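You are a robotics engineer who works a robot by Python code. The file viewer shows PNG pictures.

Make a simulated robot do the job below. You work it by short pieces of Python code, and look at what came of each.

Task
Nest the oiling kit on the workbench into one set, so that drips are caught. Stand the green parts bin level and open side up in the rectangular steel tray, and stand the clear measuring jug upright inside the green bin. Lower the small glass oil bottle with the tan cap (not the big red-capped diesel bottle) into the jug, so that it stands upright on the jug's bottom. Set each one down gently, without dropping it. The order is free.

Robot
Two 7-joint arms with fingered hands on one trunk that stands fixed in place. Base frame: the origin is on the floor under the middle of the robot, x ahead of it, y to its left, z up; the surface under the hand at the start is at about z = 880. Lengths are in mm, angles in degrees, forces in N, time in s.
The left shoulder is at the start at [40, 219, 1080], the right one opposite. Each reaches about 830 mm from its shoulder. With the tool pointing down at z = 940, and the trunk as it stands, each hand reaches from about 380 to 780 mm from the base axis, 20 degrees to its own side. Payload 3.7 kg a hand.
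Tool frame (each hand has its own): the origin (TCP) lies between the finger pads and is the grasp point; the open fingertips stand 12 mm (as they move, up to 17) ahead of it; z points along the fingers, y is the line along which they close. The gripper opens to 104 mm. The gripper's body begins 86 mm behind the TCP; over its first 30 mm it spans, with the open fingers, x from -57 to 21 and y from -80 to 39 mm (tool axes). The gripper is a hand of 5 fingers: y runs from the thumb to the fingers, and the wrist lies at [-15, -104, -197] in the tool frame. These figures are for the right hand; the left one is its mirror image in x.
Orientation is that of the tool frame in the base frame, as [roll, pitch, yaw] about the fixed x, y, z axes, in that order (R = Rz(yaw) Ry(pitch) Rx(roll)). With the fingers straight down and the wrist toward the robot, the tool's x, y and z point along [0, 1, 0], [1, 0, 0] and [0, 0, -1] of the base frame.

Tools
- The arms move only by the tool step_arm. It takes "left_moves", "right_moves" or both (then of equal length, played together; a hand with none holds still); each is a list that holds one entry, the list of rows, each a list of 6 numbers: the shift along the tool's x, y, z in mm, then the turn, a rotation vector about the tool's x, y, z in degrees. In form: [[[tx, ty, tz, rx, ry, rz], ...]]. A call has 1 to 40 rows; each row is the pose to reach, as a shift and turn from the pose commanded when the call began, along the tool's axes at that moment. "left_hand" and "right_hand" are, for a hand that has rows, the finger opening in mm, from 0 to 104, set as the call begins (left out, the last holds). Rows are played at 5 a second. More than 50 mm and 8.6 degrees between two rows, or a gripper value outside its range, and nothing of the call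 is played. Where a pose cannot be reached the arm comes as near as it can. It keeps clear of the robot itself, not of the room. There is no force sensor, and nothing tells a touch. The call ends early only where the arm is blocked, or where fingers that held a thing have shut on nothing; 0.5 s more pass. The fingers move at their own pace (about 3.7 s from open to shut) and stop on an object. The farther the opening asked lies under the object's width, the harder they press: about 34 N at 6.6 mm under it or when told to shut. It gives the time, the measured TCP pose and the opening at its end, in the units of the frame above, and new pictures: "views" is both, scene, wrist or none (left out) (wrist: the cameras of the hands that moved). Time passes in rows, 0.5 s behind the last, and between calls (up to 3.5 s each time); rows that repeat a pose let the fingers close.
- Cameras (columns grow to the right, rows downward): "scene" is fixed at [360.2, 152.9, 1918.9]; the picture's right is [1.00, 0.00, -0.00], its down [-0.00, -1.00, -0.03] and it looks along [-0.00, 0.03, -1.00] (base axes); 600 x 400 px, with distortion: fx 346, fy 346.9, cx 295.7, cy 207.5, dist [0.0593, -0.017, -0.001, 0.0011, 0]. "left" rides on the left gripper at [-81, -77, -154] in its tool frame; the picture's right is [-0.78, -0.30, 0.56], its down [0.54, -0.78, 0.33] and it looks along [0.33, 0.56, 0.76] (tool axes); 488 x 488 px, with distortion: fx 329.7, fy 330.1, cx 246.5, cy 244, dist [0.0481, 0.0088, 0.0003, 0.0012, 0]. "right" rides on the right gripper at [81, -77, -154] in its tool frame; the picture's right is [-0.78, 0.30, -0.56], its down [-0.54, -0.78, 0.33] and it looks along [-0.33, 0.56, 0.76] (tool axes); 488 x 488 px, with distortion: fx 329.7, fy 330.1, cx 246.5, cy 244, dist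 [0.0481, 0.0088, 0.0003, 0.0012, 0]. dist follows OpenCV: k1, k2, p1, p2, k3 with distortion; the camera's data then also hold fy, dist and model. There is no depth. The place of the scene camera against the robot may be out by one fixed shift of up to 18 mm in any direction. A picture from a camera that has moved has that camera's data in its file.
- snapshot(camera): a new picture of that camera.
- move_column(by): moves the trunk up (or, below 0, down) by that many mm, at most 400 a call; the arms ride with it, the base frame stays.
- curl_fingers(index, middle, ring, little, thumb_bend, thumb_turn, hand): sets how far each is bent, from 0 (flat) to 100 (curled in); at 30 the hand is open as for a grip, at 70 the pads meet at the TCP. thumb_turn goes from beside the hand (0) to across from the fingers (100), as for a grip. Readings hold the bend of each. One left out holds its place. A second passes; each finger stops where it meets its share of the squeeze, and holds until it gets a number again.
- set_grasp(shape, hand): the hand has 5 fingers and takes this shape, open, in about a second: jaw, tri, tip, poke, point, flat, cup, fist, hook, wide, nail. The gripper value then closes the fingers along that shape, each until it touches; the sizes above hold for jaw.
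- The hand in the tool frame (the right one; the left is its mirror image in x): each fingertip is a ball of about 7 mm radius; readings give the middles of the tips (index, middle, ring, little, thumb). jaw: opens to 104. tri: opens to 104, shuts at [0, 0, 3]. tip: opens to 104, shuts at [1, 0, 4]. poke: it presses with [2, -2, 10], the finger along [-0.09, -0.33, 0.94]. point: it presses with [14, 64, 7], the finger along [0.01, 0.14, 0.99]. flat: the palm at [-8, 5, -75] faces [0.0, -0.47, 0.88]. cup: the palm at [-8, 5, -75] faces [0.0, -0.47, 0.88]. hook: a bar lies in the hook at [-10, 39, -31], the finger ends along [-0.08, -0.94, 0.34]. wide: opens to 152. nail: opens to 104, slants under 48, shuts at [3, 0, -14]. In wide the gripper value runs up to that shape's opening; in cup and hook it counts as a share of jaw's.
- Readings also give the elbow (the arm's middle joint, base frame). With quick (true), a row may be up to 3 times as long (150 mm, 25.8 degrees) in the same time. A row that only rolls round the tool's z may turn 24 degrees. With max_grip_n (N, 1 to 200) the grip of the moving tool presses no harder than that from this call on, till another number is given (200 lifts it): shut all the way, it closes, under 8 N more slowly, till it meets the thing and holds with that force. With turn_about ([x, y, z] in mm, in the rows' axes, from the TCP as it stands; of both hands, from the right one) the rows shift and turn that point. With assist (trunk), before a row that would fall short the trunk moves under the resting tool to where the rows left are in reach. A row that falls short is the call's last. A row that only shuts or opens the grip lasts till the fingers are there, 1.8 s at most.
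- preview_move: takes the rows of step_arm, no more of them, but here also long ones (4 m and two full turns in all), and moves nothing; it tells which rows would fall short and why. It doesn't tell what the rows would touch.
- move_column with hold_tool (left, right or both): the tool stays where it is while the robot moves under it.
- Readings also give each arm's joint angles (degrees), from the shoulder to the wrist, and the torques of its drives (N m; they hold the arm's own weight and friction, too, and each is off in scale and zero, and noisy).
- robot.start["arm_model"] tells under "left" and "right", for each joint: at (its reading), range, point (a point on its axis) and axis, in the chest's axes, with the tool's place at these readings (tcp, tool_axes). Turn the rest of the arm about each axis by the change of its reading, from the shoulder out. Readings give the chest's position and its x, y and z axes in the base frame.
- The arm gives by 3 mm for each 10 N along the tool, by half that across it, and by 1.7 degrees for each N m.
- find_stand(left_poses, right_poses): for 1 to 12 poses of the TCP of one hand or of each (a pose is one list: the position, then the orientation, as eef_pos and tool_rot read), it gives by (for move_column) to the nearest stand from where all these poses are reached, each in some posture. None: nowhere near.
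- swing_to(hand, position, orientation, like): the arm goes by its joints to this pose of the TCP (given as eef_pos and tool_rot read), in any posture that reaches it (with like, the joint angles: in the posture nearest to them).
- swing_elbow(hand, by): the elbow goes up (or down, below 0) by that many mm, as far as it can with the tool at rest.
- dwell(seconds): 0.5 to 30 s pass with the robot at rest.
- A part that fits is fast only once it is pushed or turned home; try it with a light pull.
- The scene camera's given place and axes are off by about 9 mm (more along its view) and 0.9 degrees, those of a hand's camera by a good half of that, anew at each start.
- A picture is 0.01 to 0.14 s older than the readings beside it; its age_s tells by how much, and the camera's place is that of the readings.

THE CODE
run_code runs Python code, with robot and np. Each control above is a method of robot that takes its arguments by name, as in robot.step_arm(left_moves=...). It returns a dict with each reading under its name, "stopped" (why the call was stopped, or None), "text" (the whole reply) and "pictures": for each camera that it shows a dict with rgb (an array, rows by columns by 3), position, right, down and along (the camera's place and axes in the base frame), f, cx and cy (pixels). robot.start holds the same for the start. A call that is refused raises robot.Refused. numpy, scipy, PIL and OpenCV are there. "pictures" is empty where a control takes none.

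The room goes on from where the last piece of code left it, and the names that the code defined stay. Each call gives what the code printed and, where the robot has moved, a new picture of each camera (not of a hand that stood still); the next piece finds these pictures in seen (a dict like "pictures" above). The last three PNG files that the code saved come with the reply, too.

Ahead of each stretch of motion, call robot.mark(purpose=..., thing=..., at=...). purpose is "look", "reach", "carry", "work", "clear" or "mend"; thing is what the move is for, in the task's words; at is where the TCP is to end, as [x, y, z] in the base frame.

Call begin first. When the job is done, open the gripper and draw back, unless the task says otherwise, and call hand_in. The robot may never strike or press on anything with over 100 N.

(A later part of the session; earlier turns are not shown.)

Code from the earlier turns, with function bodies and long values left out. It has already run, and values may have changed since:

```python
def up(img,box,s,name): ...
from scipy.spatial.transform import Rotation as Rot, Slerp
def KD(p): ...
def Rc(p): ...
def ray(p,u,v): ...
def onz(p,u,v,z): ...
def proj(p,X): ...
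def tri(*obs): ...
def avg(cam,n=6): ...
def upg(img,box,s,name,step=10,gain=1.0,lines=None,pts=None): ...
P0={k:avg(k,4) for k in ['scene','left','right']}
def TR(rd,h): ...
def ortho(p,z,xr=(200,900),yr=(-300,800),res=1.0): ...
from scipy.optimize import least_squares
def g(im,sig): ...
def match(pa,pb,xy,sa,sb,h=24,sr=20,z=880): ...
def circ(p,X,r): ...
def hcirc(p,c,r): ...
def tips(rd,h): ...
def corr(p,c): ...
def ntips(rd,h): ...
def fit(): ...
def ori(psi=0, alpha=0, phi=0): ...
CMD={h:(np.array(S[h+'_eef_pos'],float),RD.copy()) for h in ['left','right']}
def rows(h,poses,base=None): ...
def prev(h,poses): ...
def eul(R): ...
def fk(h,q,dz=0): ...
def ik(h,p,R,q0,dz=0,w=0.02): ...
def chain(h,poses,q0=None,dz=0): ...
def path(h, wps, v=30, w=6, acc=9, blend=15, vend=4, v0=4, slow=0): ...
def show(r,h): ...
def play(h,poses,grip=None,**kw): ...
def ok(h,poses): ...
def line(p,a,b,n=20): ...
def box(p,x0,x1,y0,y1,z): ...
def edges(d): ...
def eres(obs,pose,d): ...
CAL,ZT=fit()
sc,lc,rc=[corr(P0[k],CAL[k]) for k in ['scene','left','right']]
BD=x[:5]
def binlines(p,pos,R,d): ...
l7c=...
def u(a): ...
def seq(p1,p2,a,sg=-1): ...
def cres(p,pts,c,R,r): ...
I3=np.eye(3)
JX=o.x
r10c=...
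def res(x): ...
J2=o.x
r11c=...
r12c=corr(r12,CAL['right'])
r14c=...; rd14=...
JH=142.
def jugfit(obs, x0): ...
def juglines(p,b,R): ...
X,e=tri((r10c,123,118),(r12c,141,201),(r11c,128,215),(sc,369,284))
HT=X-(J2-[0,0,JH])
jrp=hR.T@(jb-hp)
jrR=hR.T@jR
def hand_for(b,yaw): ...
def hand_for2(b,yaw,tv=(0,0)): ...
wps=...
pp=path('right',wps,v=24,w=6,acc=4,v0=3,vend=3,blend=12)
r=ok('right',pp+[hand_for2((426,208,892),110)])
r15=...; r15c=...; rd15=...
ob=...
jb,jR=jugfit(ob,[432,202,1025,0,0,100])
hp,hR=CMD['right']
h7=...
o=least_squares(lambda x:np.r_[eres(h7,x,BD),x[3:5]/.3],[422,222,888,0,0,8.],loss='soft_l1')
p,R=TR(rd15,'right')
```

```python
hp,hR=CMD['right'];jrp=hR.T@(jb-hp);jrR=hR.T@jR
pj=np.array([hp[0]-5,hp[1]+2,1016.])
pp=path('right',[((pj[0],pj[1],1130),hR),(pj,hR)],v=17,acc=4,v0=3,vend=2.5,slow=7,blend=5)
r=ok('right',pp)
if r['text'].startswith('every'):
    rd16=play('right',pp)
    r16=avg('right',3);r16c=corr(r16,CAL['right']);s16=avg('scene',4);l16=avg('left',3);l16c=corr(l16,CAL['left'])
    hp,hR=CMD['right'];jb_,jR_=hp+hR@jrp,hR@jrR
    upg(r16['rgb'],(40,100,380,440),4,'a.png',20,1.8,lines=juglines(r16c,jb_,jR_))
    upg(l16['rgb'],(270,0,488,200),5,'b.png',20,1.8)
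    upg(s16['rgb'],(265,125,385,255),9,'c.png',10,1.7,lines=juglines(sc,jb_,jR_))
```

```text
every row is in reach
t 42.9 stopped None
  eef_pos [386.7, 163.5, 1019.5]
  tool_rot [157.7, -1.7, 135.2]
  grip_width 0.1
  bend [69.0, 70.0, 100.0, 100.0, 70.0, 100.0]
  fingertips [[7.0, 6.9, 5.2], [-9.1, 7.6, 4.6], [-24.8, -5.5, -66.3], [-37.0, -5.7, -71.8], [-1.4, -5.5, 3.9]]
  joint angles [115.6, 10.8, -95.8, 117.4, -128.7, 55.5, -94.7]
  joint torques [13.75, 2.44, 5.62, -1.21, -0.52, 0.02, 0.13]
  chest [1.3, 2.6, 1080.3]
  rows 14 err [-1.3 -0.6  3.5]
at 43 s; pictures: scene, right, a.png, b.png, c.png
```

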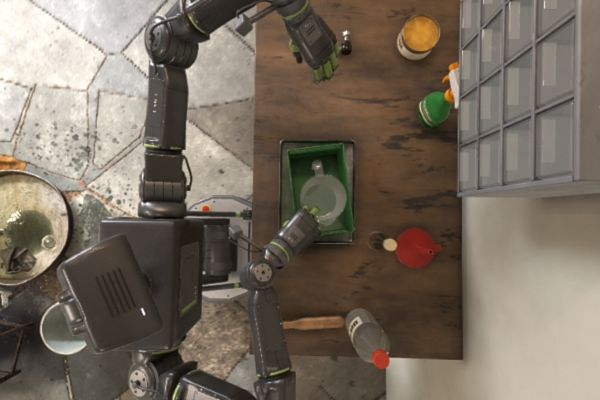

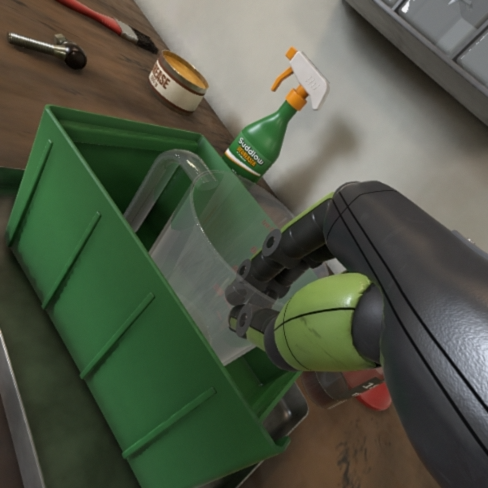

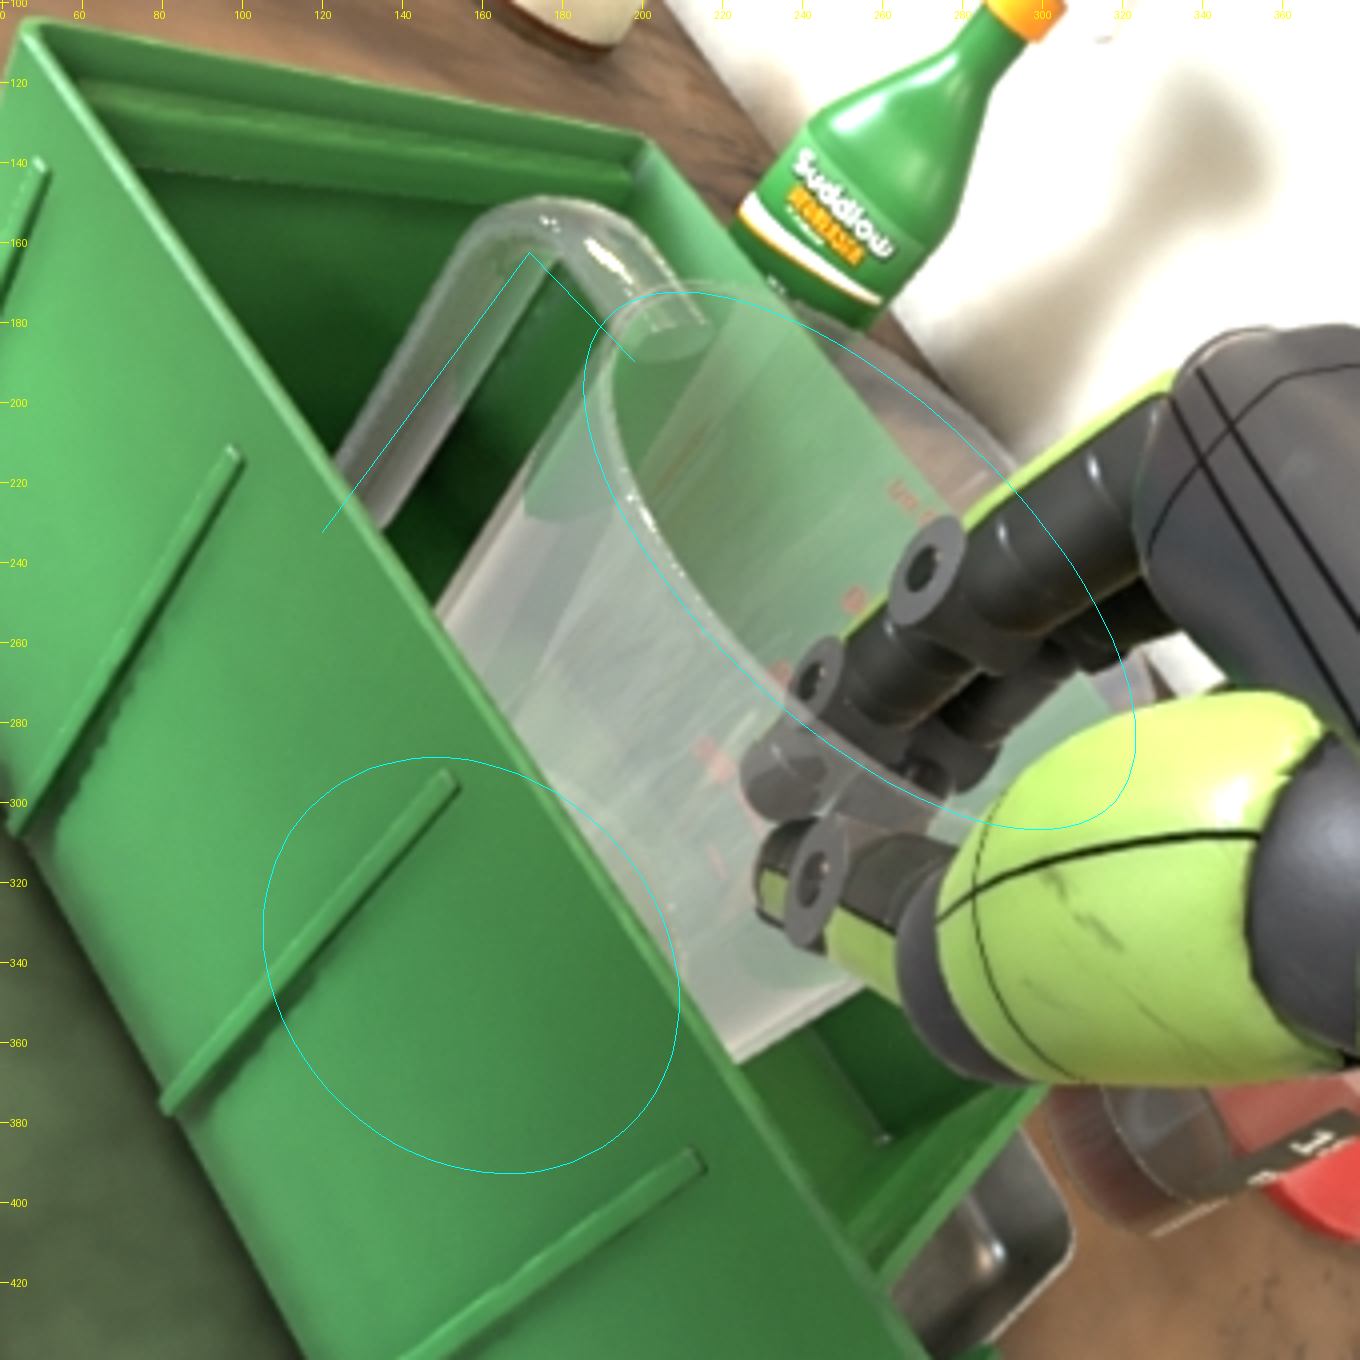

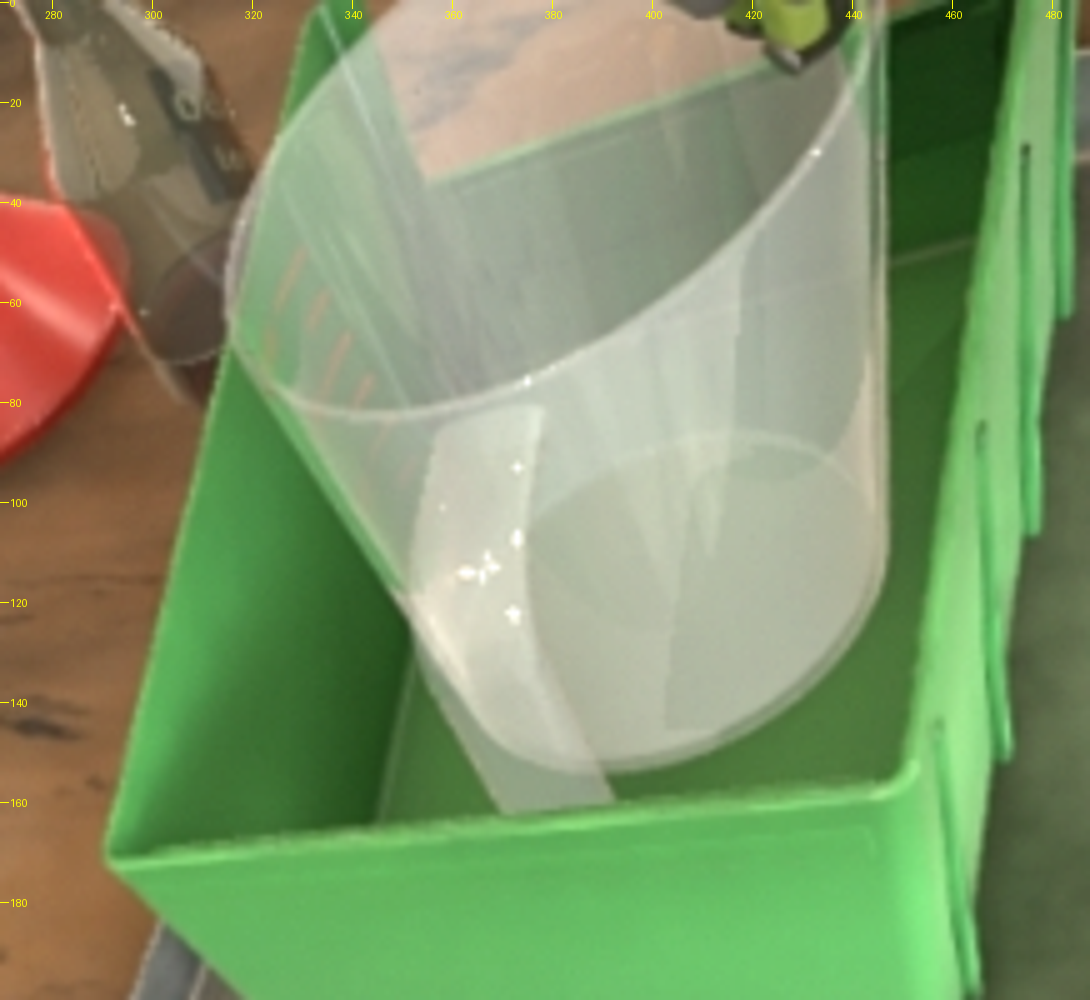

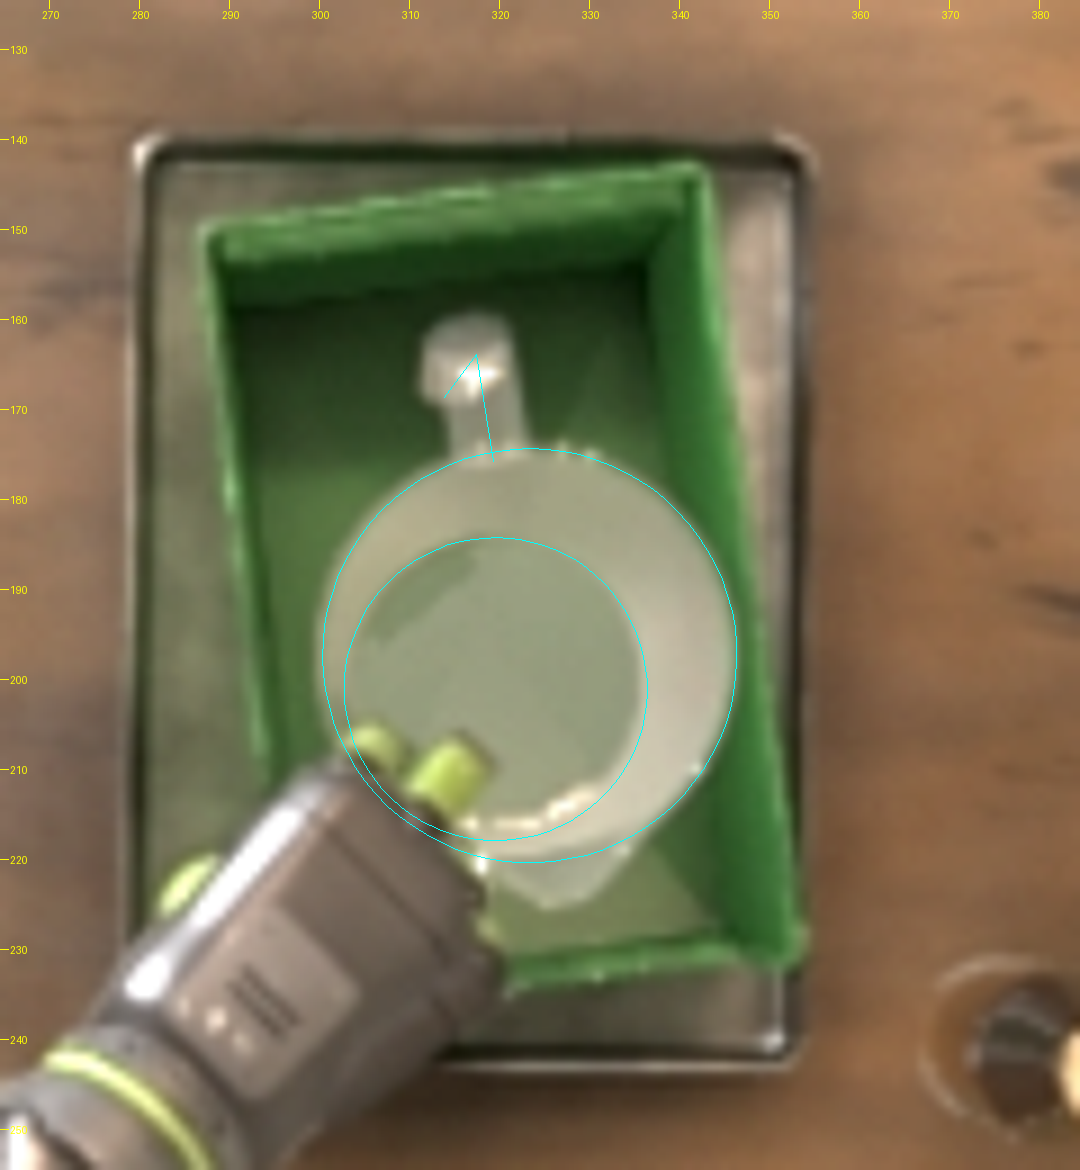

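```python
ob=[(l16c,1,[(315,55),(322,76),(345,82.5),(375,75.5),(405,57),(432.5,30),(442,8),(328,23),(345,5)],[(447,108),(435,132),(412,149),(388,154),(366,144),(418,85),(440,94)],[]),
    (r16c,1,[(190.5,195),(197,223),(208,242),(222,262),(240,280),(272,302),(212,170),(196,177),(255,186),(285,207)],[],[]),
    (sc,1.5,[(327,174),(300,196),(342,210),(346,197),(307,180.5)],[(320,184.3),(336.5,201)],[((314,167),HT)])]
jb,jR=jugfit(ob,[428,202,890,0,0,100])
rc=corr(P0['right'],CAL['right'])
capR=[(152,241),(109.5,236),(128,219.5),(133,257.5),(146,226),(116,250)]
cap15=[(327,372),(331,380),(339,386),(344.5,380),(343,372)]
capS=[(396.7,244.5),(390.3,238.2),(390.3,250.8)]
def res(x):
    c=x[:3];return np.r_[cres(rc,capR,c,I3,x[3]),cres(r15c,cap15,c,I3,x[3]),2*cres(sc,capS,c,I3,x[3]),cres(r15c,[(312,373),(316,384),(326,393)],c-[0,0,x[4]],I3,x[3]+.7)]
o=least_squares(res,[594,89,1052,15,20.],diff_step=1e-4);print(o.x.round(1),o.fun.round(1));CP=o.x
for ps,pe in [(30,50),(45,45),(20,40)]:
    print(ps,pe);sq=[((*CP[:2],1100),ori(ps)),((*CP[:2],1046),ori(ps)),((*CP[:2],1215),ori(ps)),((*jb[:2],1215),ori(pe)),((*jb[:2],1055),ori(pe))]
    chain('right',sq,rd16['right_joint angles']);ok('right',[(CMD['right'][0]+[0,0,70],CMD['right'][1])]+sq)
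```

```text
jug [429.  204.8 890.6   0.4   0.1  99. ] tilt 0.5 res [ 0.4  0.6  0.4  0.8  0.6  2.1  0.9  1.3  0.8  1.   0.2  0.9  0.9 -0.1
  0.7 -0.8 -1.7 -0.9 -1.1  0.1  0.4  1.1  0.1 -0.9 -0.9  1.4  1.6  0.4
 -1.2 -0.6  1.1 -1.4 -0.1  0.2  0.7]
[ 596.    89.8 1050.1   14.4   19.8] [ 0.3 -0.2 -0.9  0.1  0.3 -0.5  0.1  0.4 -0.2 -0.4  0.6 -0.4  1.2  0.7
  0.9 -0.1 -0.9]
30 50
   (596, 90, 1100) [110, -2, -79, 48, -96, 77, -157] err 0.0 margin 15 j7 elb [335, -186, 1192] wr [511, 24, 1299]
   (596, 90, 1046) [105, 1, -82, 57, -99, 72, -152] err 0.0 margin 20 j7 elb [345, -205, 1165] wr [511, 24, 1245]
   (596, 90, 1215) [123, -14, -76, 18, -90, 82, -172] err 11.0 margin 0 j7 elb [290, -120, 1249] wr [497, 18, 1405]
   (429, 205, 1215) [128, -14, -75, 47, -77, 82, -160] err 0.1 margin 9 j2 elb [274, -124, 1272] wr [371, 114, 1413]
   (429, 205, 1055) [114, -5, -86, 78, -89, 67, -142] err 0.0 margin 18 j2 elb [326, -172, 1209] wr [371, 114, 1254]
right hand would fall short: row 4, 5 (row 4: joint 7 at its end (1 is at the shoulder); short by 32.0 mm and 0.0 degrees; another posture of the arm reaches the last pose; with assist the robot looks for a place from which the rows are in reach)
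45 45
   (596, 90, 1100) [108, 0, -77, 48, -90, 74, -172] err 6.8 margin 0 j7 elb [339, -197, 1184] wr [522, 4, 1295]
   (596, 90, 1046) [104, 2, -80, 53, -90, 70, -172] err 0.2 margin 0 j7 elb [347, -208, 1159] wr [530, 4, 1244]
   (596, 90, 1215) [119, -4, -72, 38, -90, 79, -172] err 30.6 margin 0 j7 elb [313, -176, 1236] wr [492, -4, 1393]
   (429, 205, 1215) [131, -14, -80, 47, -74, 81, -155] err 0.1 margin 9 j2 elb [267, -124, 1281] wr [364, 119, 1414]
   (429, 205, 1055) [118, -5, -90, 78, -87, 65, -136] err 0.0 margin 18 j2 elb [316, -169, 1228] wr [364, 119, 1254]
right hand would fall short: row 2, 3, 4, 5 (row 2: joint 7 at its end (1 is at the shoulder); short by 6.0 mm and 1.0 degrees; another posture of the arm reaches the last pose; with assist the robot looks for a place from which the rows are in reach)
20 40
   (596, 90, 1100) [112, -3, -82, 49, -98, 78, -145] err 0.0 margin 20 j2 elb [331, -179, 1200] wr [501, 39, 1299]
   (596, 90, 1046) [107, 0, -85, 58, -102, 74, -139] err 0.0 margin 23 j2 elb [342, -198, 1174] wr [501, 39, 1245]
   (596, 90, 1215) [125, -20, -80, 9, -89, 83, -167] err 8.4 margin 3 j2 elb [276, -92, 1250] wr [491, 33, 1407]
   (429, 205, 1215) [133, -14, -82, 48, -74, 81, -150] err 0.0 margin 9 j2 elb [260, -121, 1287] wr [357, 125, 1414]
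   (429, 205, 1055) [121, -6, -93, 78, -86, 65, -130] err 0.0 margin 17 j2 elb [309, -164, 1239] wr [357, 125, 1254]
right hand would fall short: row 4, 5 (row 4: the arm is stretched; short by 26.0 mm and 0.0 degrees; another posture of the arm reaches the last pose; with assist the robot looks for a place from which the rows are in reach)
at 43 s; pictures: scene
```

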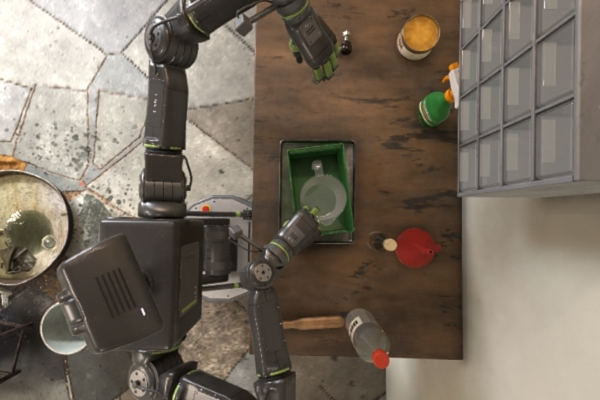

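```python
JP=jb.copy()
Rc_=ori(20,0);pc=np.array([CP[0],CP[1],1045.])
p0,R0=CMD['right']
carry=[(pc+[0,0,25],Rc_),((580,80,1135),Rc_),((530,88,1215),ori(24)),((*JP[:2],1217),ori(40)),((*JP[:2],1055),ori(40))]
wps=[(p0+[0,0,72],R0),((pc[0],pc[1],1105),Rc_),((pc[0],pc[1],1078),Rc_)]
r=ok('right',wps+[(pc,Rc_)]+carry)
if r['text'].startswith('every'):
    robot.mark(purpose='clear',thing='clear measuring jug',at=[float(p0[0]),float(p0[1]),1088])
    r=play('right',[(p0+[0,0,1],R0),(p0+[0,0,1.5],R0),(p0+[0,0,2],R0)],24)
    assert r['right_grip_width']>10
    robot.mark(purpose='reach',thing='small glass oil bottle',at=[float(v) for v in pc])
    rd17=play('right',path('right',wps,v=28,w=6,acc=6,blend=12),54)
    r17=avg('right',3);r17c=corr(r17,CAL['right']);s17=avg('scene',4);l17=avg('left',3);l17c=corr(l17,CAL['left'])
    upg(r17['rgb'],(100,220,320,420),6,'a.png',10,1.5,lines=[hcirc(r17c,CP[:3],CP[3]),hcirc(r17c,CP[:3]-[0,0,20],CP[3]+.7),hcirc(r17c,(*CP[:2],ZT),27)])
    upg(s17['rgb'],(265,125,385,255),9,'c.png',10,1.7,lines=juglines(sc,jb,jR))
```

```text
every row is in reach
t 44.8 stopped None
  eef_pos [388.1, 165.0, 1018.9]
  tool_rot [157.6, -1.7, 135.2]
  grip_width 24.4
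  bend [60.0, 60.0, 95.0, 96.0, 60.0, 100.0]
  fingertips [[9.4, 19.4, 4.0], [-8.4, 21.0, 4.4], [-25.2, -7.0, -56.2], [-36.1, -7.8, -62.6], [0.4, -19.7, 3.5]]
  joint angles [115.6, 10.9, -95.8, 117.3, -128.6, 55.4, -94.8]
  joint torques [14.21, 2.32, 5.52, -1.78, -0.65, 0.02, 0.16]
  chest [1.2, 2.6, 1080.3]
  rows 3 err [0.1 0.9 0.9]
t 48.2 stopped None
  eef_pos [595.5, 91.2, 1081.0]
  tool_rot [-180.0, -0.2, 110.0]
  grip_width 53.9
  bend [49.0, 49.0, 95.0, 96.0, 49.0, 100.0]
  fingertips [[9.9, 34.1, 3.9], [-8.5, 34.5, 3.8], [-24.8, -6.4, -55.1], [-35.7, -9.5, -60.7], [-0.4, -35.1, 2.4]]
  joint angles [116.1, -1.9, -95.5, 52.8, -87.2, 70.5, -142.4]
  joint torques [18.22, 3.89, 4.1, -1.5, -0.28, -0.52, 0.18]
  chest [1.5, 2.8, 1080.2]
  rows 15 err [-0.5  1.4  3. ]
at 48 s; pictures: scene, right, a.png, c.png
```

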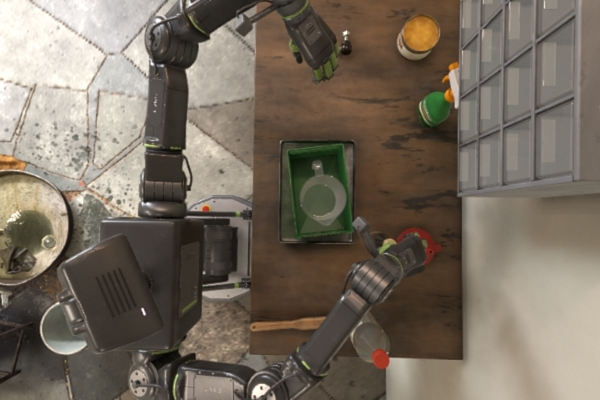

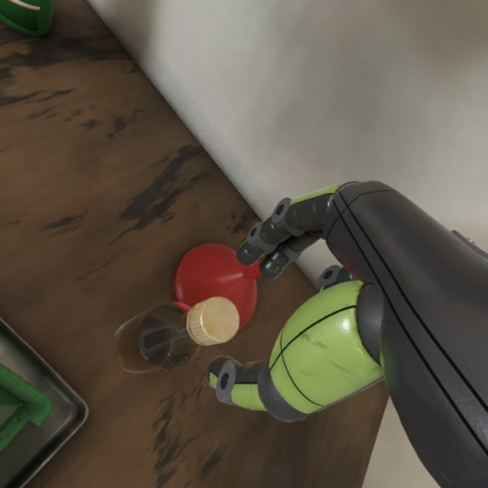

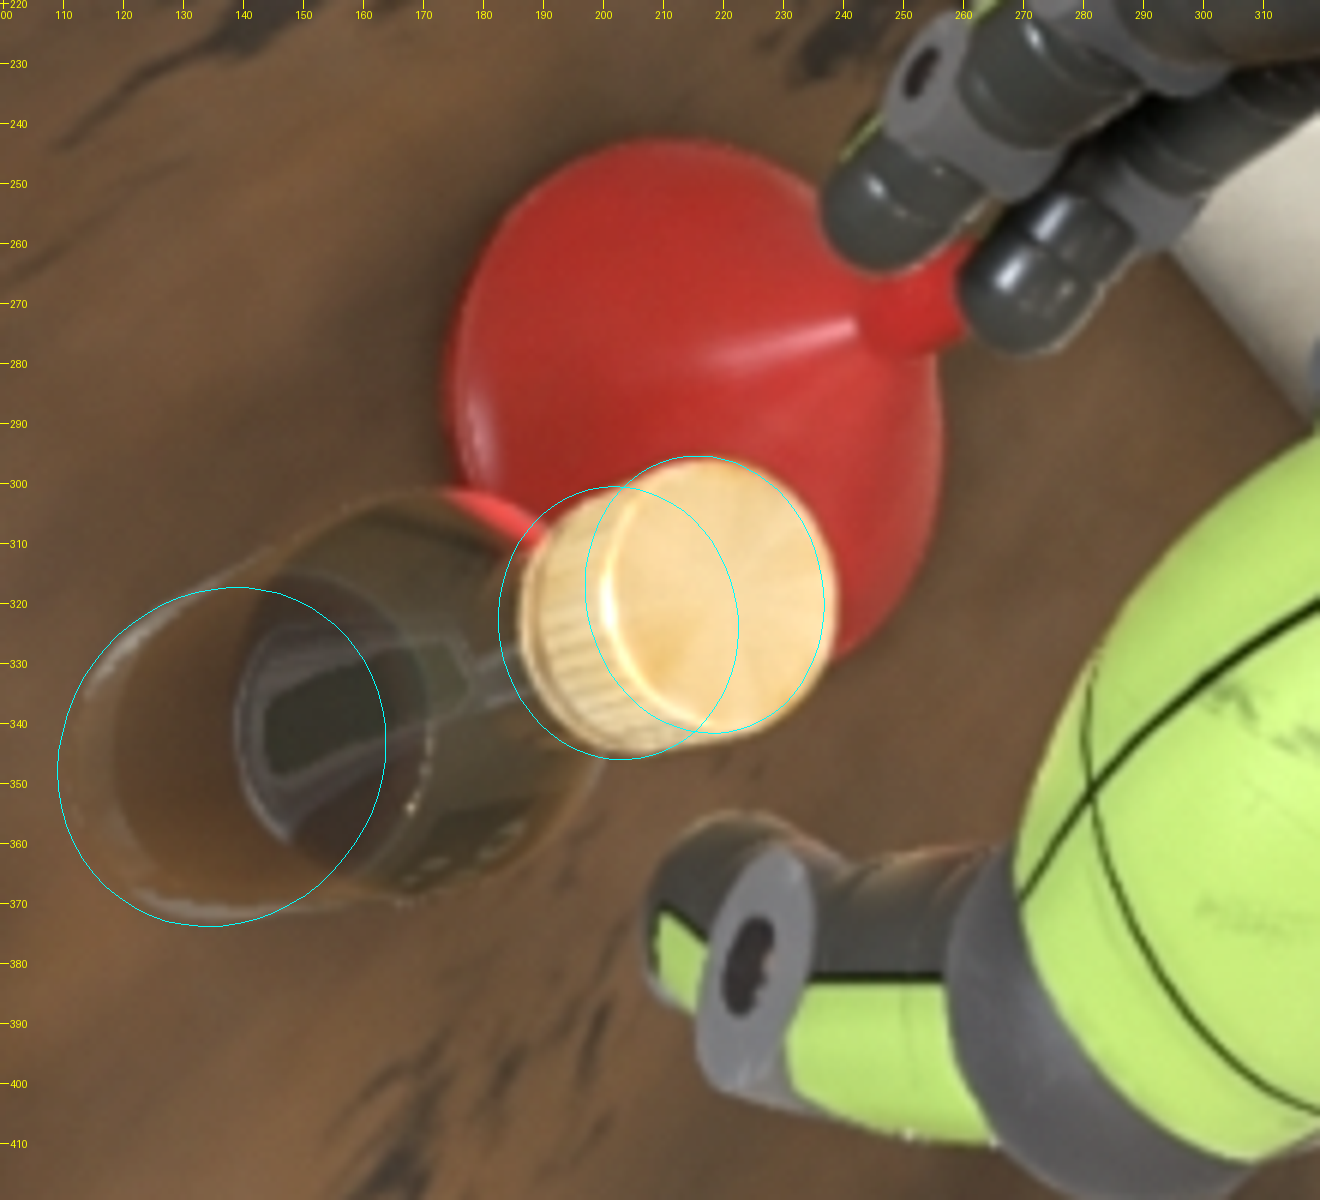

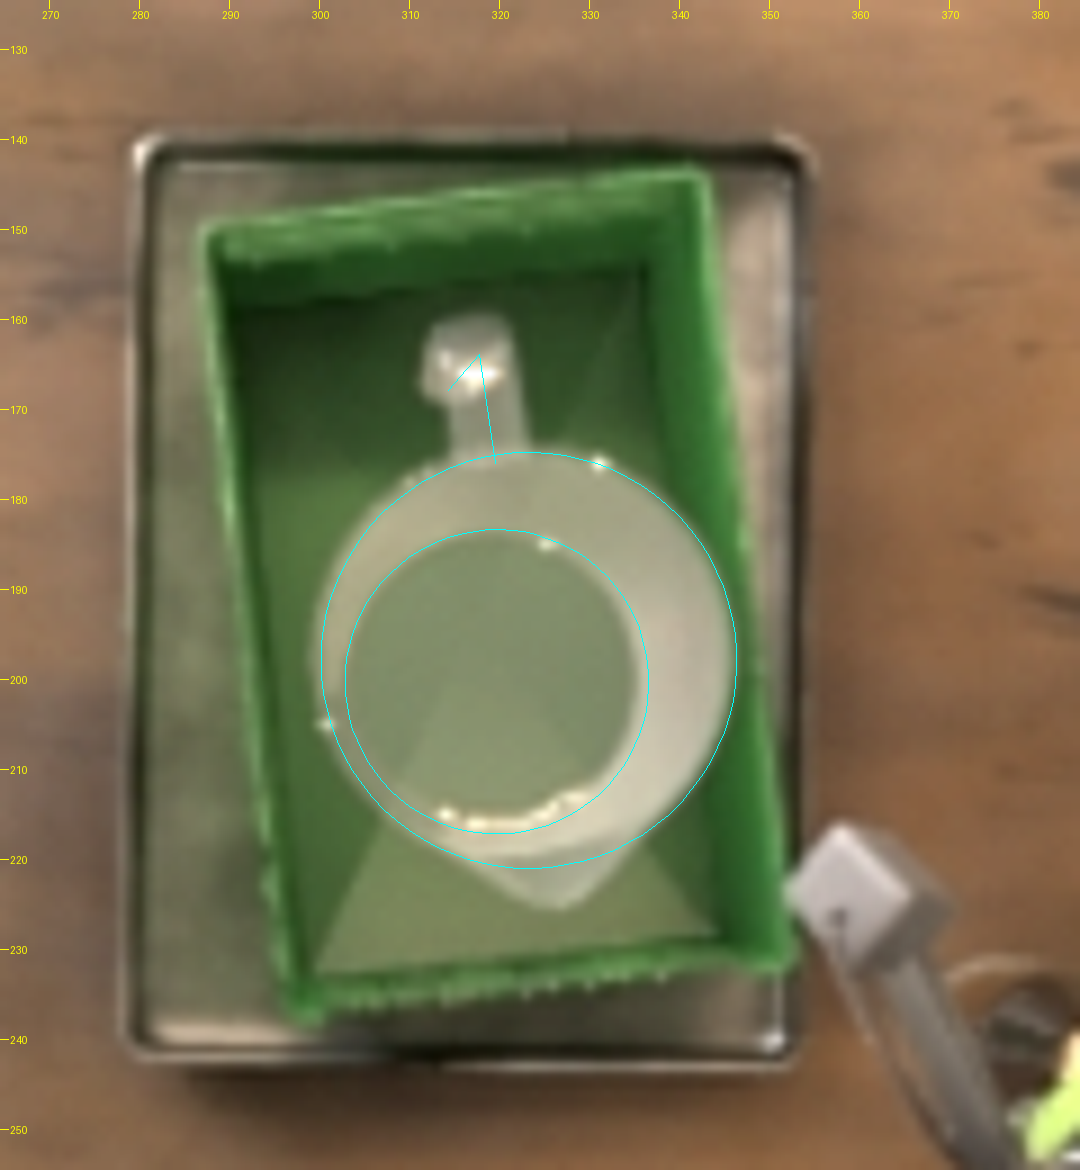

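```python
cap17=[(239.3,319),(218,295.7),(199.5,320),(220,342.5),(233,303),(234,335),(205,335),(204,303)]
def res(x):
    c=x[:3];return np.r_[cres(rc,capR,c,I3,x[3]),cres(r15c,cap15,c,I3,x[3]),2*cres(sc,capS,c,I3,x[3]),cres(r17c,cap17,c,I3,x[3])]
o=least_squares(res,CP[:4],diff_step=1e-4);print(o.x.round(1),o.fun.round(1));C2=o.x
hp,hR=CMD['right'];print('cam offset from commanded',(r17['position']-(hp+hR@[81,-77,-154])).round(1))
pc=np.array([C2[0],C2[1]-.5,C2[2]-7])
rd18=play('right',path('right',[(pc,Rc_)],v=12,acc=5),46)
r18=avg('right',3)
def nomcam(p,h='right'):
    hp,hR=CMD[h];q=dict(p);q['position']=hp+hR@[81,-77,-154];return corr(q,CAL[h])
q=nomcam(r18);hp,hR=CMD['right']
T=np.array(rd18['right_fingertips'])[[0,1,4]]@hR.T+hp
upg(r18['rgb'],(140,220,340,400),6,'a.png',10,1.5,lines=[hcirc(q,hp+hR@[0,1,-6],14.4)]+[circ(q,t,7) for t in T])
```

```text
[ 596.2   89.1 1050.6   14.4] [-0.9  0.9 -0.8 -0.1 -0.5  0.3  0.7  0.8 -0.3 -1.1  0.1 -0.7  1.8  0.1
  1.2  0.2 -1.2  0.2  1.   0.4 -0.4 -0.9]
cam offset from commanded [1.1 0.6 4.2]
t 49.5 stopped None
  eef_pos [597.0, 87.9, 1046.1]
  tool_rot [-180.0, -0.1, 110.0]
  grip_width 45.0
  bend [53.0, 53.0, 95.0, 96.0, 51.0, 100.0]
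  fingertips [[8.2, 30.8, 4.2], [-9.1, 29.9, 4.4], [-24.6, -6.4, -56.6], [-37.1, -8.0, -62.1], [-1.2, -30.2, 2.5]]
  joint angles [112.2, 0.5, -94.8, 58.5, -92.3, 68.8, -138.4]
  joint torques [17.92, 2.78, 4.54, -1.76, -0.3, -0.51, 0.06]
  chest [1.2, 2.7, 1079.5]
  rows 4 err [ 0.8 -0.7  2.5]
at 49 s; pictures: scene, right, a.png
```

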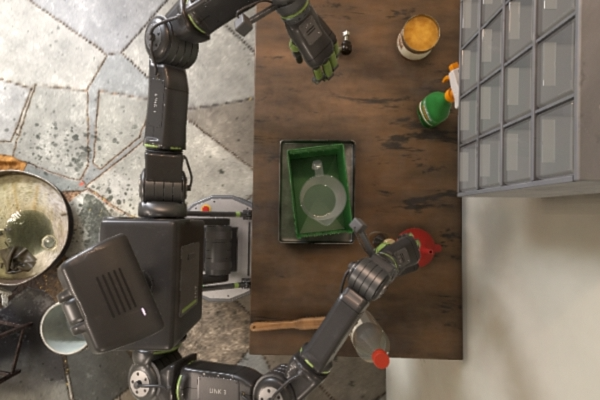

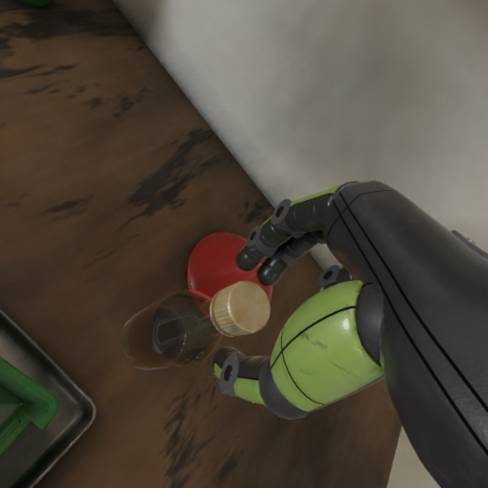

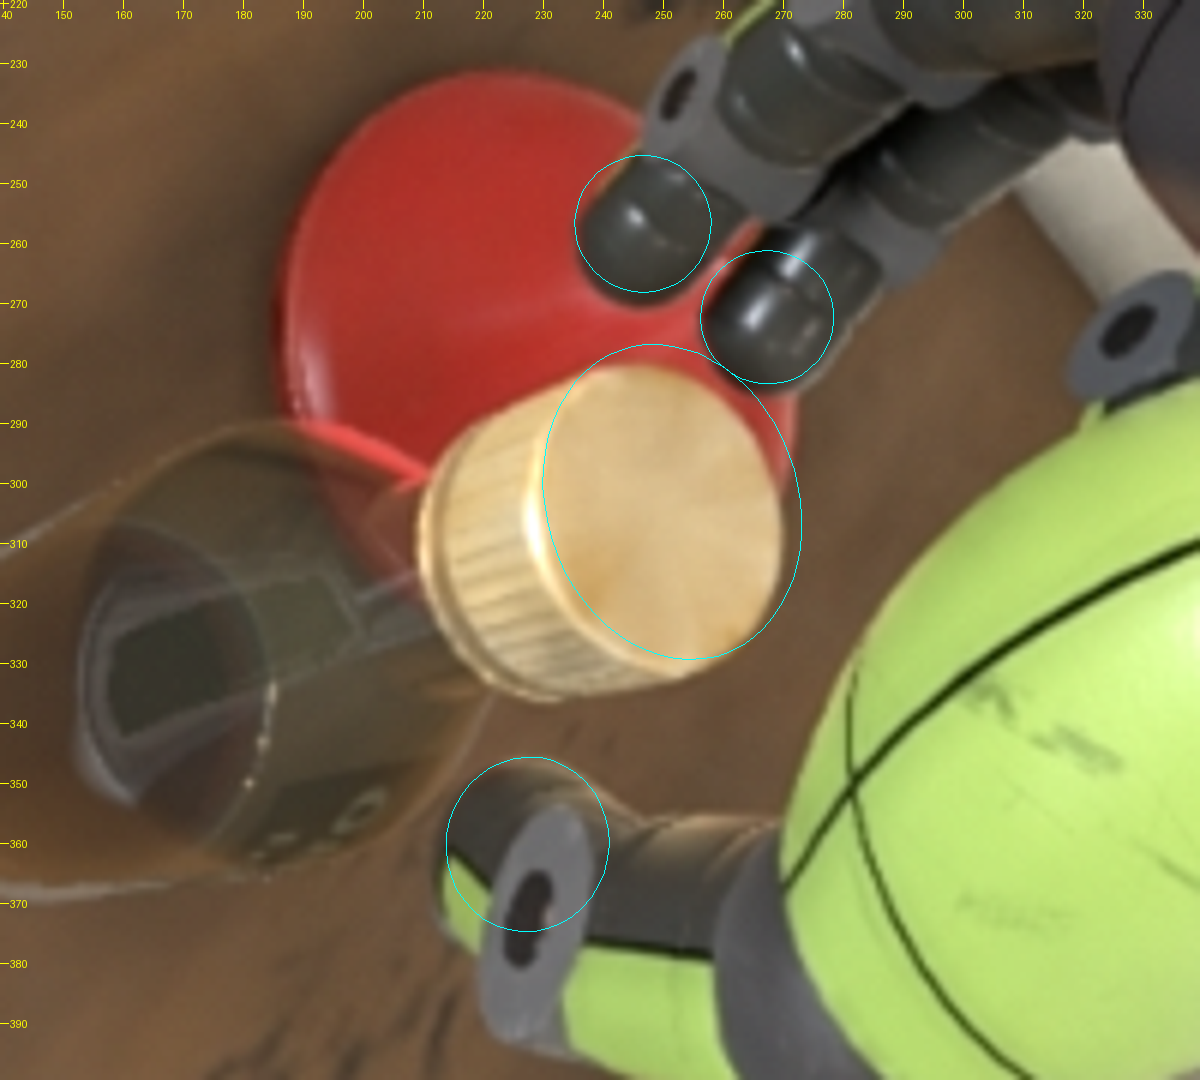

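```python
pc=pc-[0,0,2.5]
rd19=play('right',[(pc+[0,0,1],Rc_),(pc,Rc_),(pc,Rc_),(pc,Rc_)],0,max_grip_n=20)
r19=avg('right',3);q=nomcam(r19);hp,hR=CMD['right']
upg(r19['rgb'],(110,220,330,400),6,'a.png',10,1.5,lines=[hcirc(q,hp+hR@[0,1,-6],14.4),hcirc(q,hp+hR@[0,1,159],26)])
```

```text
t 50.8 stopped None
  eef_pos [597.7, 88.3, 1043.3]
  tool_rot [-180.0, 0.0, 109.9]
  grip_width 22.1
  bend [63.0, 63.0, 95.0, 96.0, 60.0, 100.0]
  fingertips [[9.6, 16.4, 4.5], [-9.0, 16.1, 3.3], [-24.6, -6.4, -56.6], [-37.1, -8.0, -62.1], [0.0, -22.2, 3.5]]
  joint angles [112.0, 0.5, -94.9, 58.6, -92.5, 68.5, -138.3]
  joint torques [17.95, 2.57, 4.28, -1.19, -0.22, -0.38, 0.15]
  chest [1.1, 2.7, 1079.5]
  rows 4 err [ 1.5 -0.3  2.2]
at 51 s; pictures: scene, right, a.png
```

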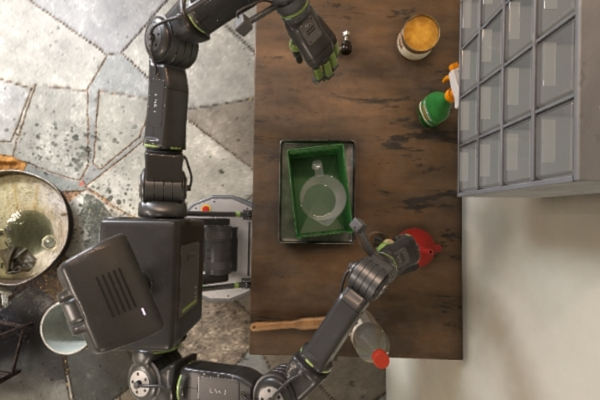

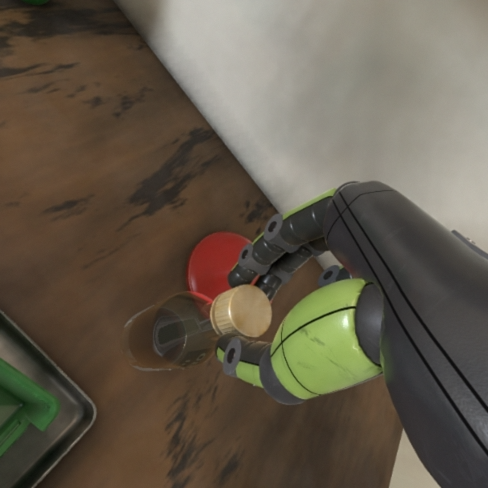

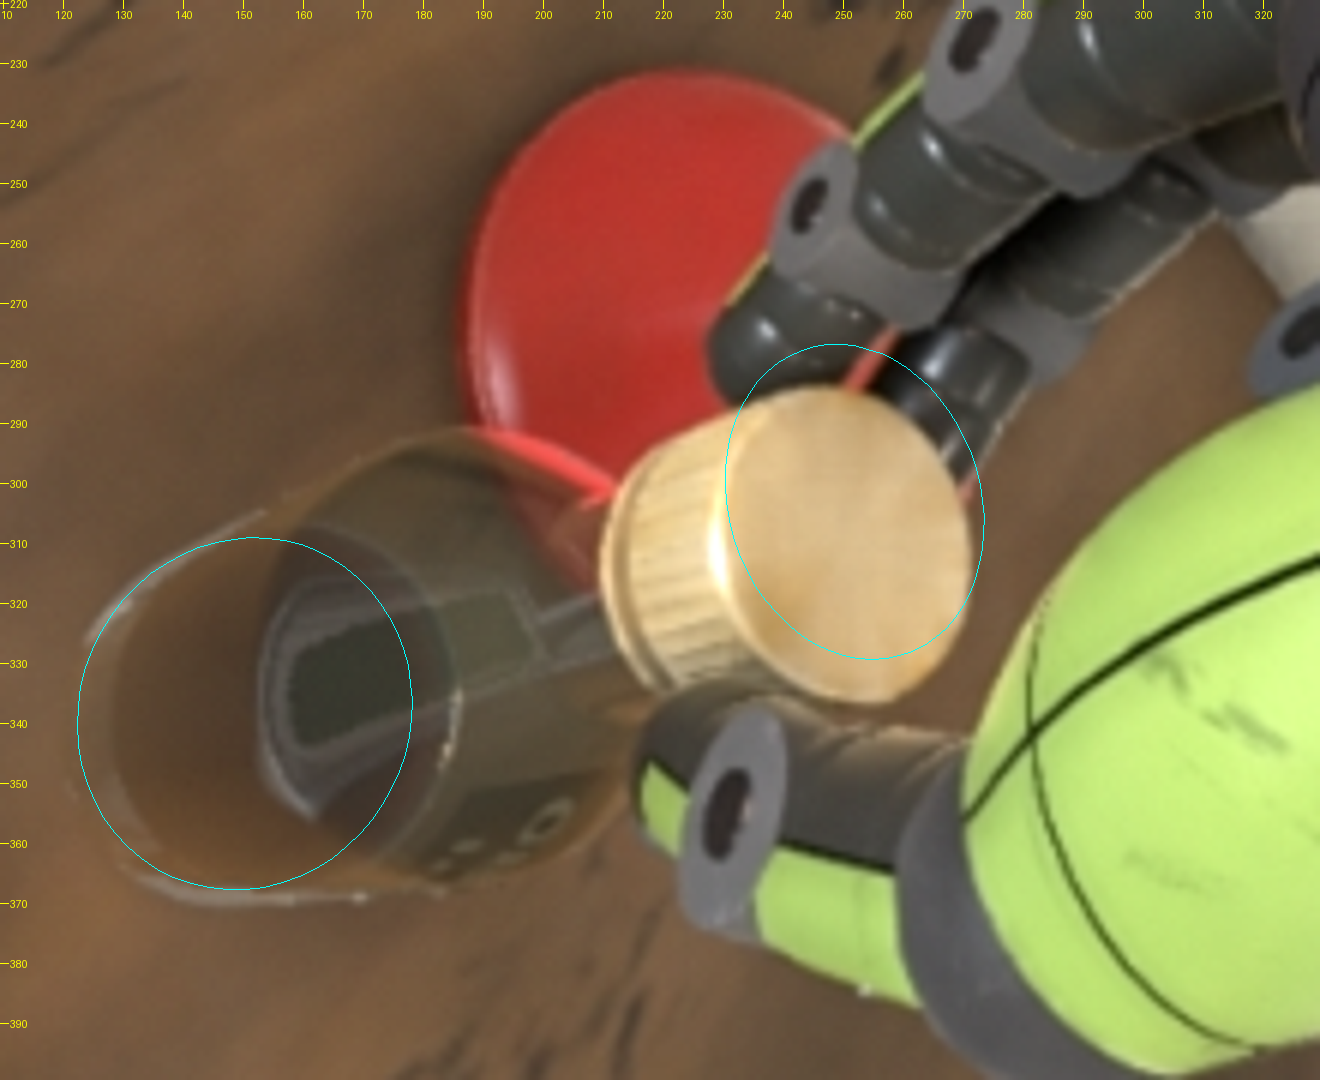

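```python
robot.mark(purpose='carry',thing='small glass oil bottle',at=[429,205,1050])
rd20=play('right',path('right',[(pc+[-1,0,30],Rc_)],v=10,acc=4,v0=3,vend=5))
r20=avg('right',3);q=nomcam(r20);hp,hR=CMD['right']
upg(r20['rgb'],(110,220,330,400),6,'a.png',10,1.5,lines=[hcirc(q,hp+hR@[0,-2.5,-6],14.4),hcirc(q,hp+hR@[0,-2.5,159],26)])
```

```text
t 51.9 stopped None
  eef_pos [594.7, 90.3, 1071.7]
  tool_rot [179.9, 0.0, 110.0]
  grip_width 18.8
  bend [63.0, 64.0, 100.0, 100.0, 60.0, 100.0]
  fingertips [[9.6, 16.4, 4.5], [-7.6, 14.5, 3.8], [-24.7, -5.5, -64.3], [-36.0, -6.4, -69.9], [1.6, -20.4, 2.2]]
  joint angles [114.2, -0.8, -93.2, 55.0, -90.6, 71.2, -141.1]
  joint torques [19.22, 2.96, 4.74, -1.91, -0.28, -0.56, 0.09]
  chest [1.3, 2.9, 1079.5]
  rows 4 err [-0.5  1.7  0.6]
at 52 s; pictures: scene, right, a.png
```

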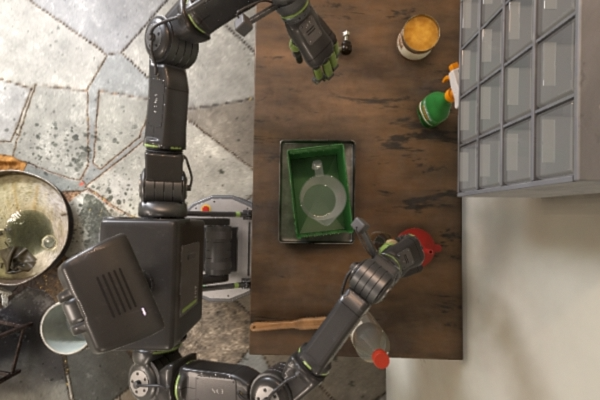

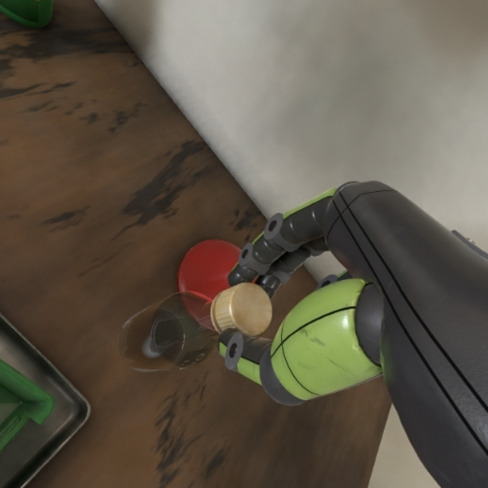

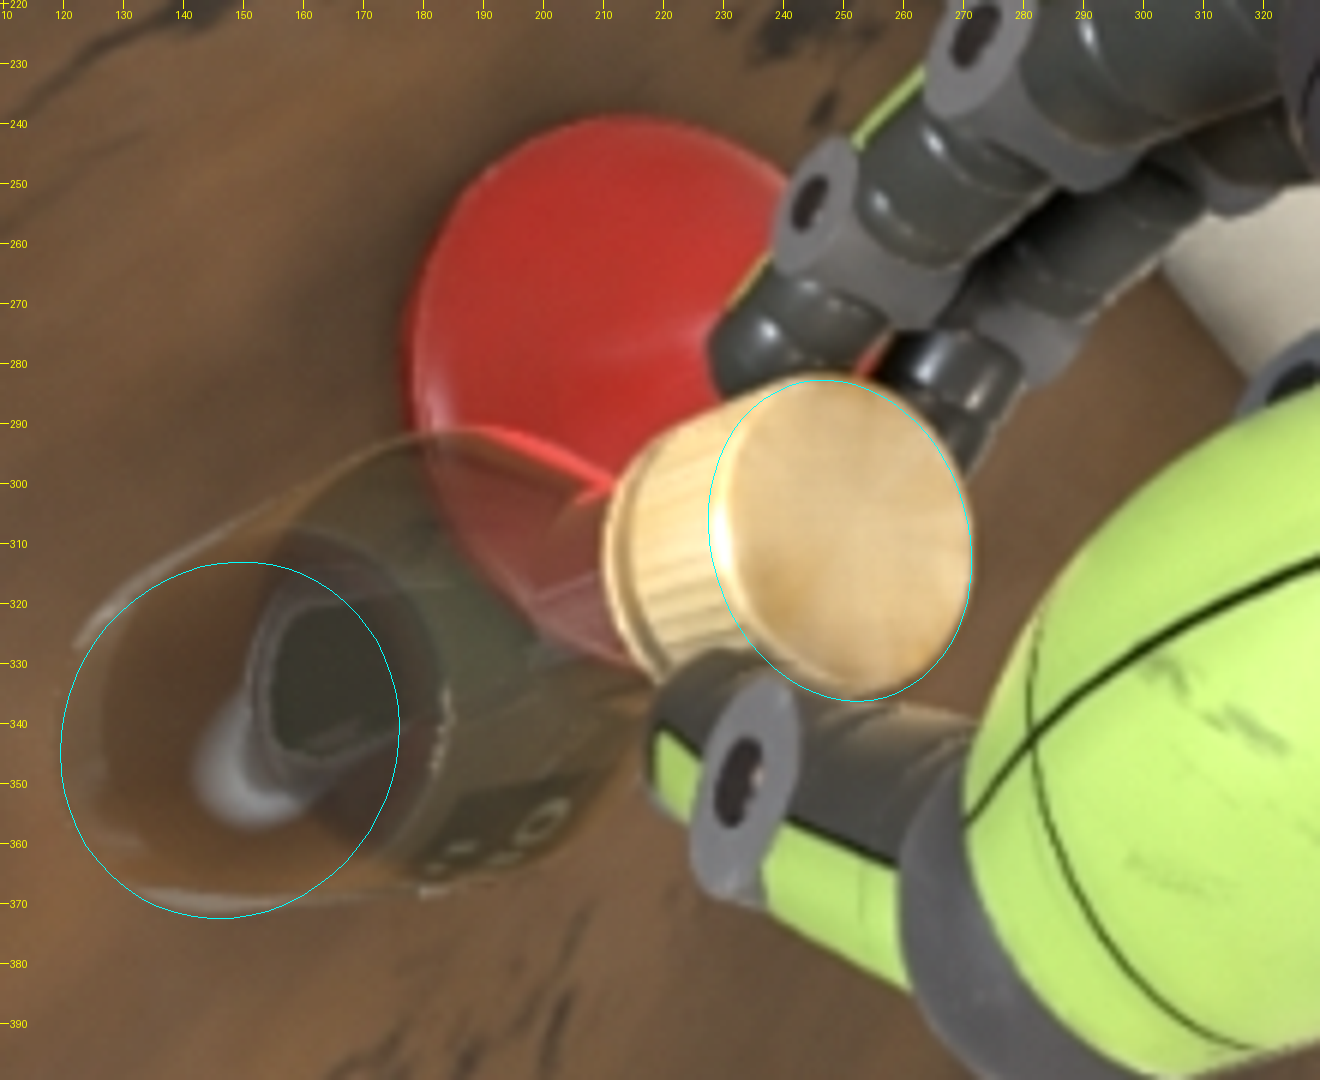

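```python
Re=ori(38);pe=np.array([430,206.])
pp=path('right',[((580,80,1135),Rc_),((532,88,1213),ori(24)),((*pe,1222),Re),((*pe,1063),Re)],v=24,w=5,acc=4,v0=5,vend=3,blend=11)
print([tuple(np.round(p).astype(int).tolist()) for p,R in pp])
r=ok('right',pp)
if r['text'].startswith('every'):
    rd21=play('right',pp)
    r21=avg('right',3);q=nomcam(r21);hp,hR=CMD['right'];l21=avg('left',3);l21c=corr(l21,CAL['left'])
    upg(r21['rgb'],(80,180,340,440),5,'a.png',10,1.5,lines=[hcirc(q,hp+hR@[0,-2.5,-6],14.4),hcirc(q,hp+hR@[0,-2.5,159],26)])
    upg(l21['rgb'],(270,0,488,200),5,'b.png',20,1.6,lines=[hcirc(l21c,hp+hR@[0,-2.5,159],26)])
```

```text
[(594, 88, 1078), (591, 86, 1088), (588, 84, 1103), (583, 82, 1121), (575, 81, 1142), (563, 83, 1162), (551, 85, 1182), (538, 87, 1202), (524, 97, 1213), (509, 115, 1215), (493, 133, 1216), (477, 151, 1218), (462, 169, 1219), (446, 187, 1221), (433, 202, 1218), (430, 206, 1199), (430, 206, 1175), (430, 206, 1151), (430, 206, 1128), (430, 206, 1107), (430, 206, 1090), (430, 206, 1077), (430, 206, 1068), (430, 206, 1063)]
every row is in reach
t 57.8 stopped None
  eef_pos [428.3, 205.6, 1064.5]
  tool_rot [180.0, -0.3, 127.8]
  grip_width 18.7
  bend [64.0, 64.0, 100.0, 100.0, 60.0, 100.0]
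  fingertips [[8.9, 15.1, 4.0], [-7.6, 14.5, 3.8], [-25.3, -5.1, -65.0], [-37.0, -5.4, -71.4], [1.6, -20.4, 2.2]]
  joint angles [121.8, -6.4, -91.9, 77.6, -86.1, 66.3, -128.2]
  joint torques [16.0, 5.73, 5.82, -2.98, -0.45, -0.5, 0.13]
  chest [1.3, 3.6, 1079.3]
  rows 24 err [-1.7 -0.4  1.5]
at 58 s; pictures: scene, right, a.png, b.png
```

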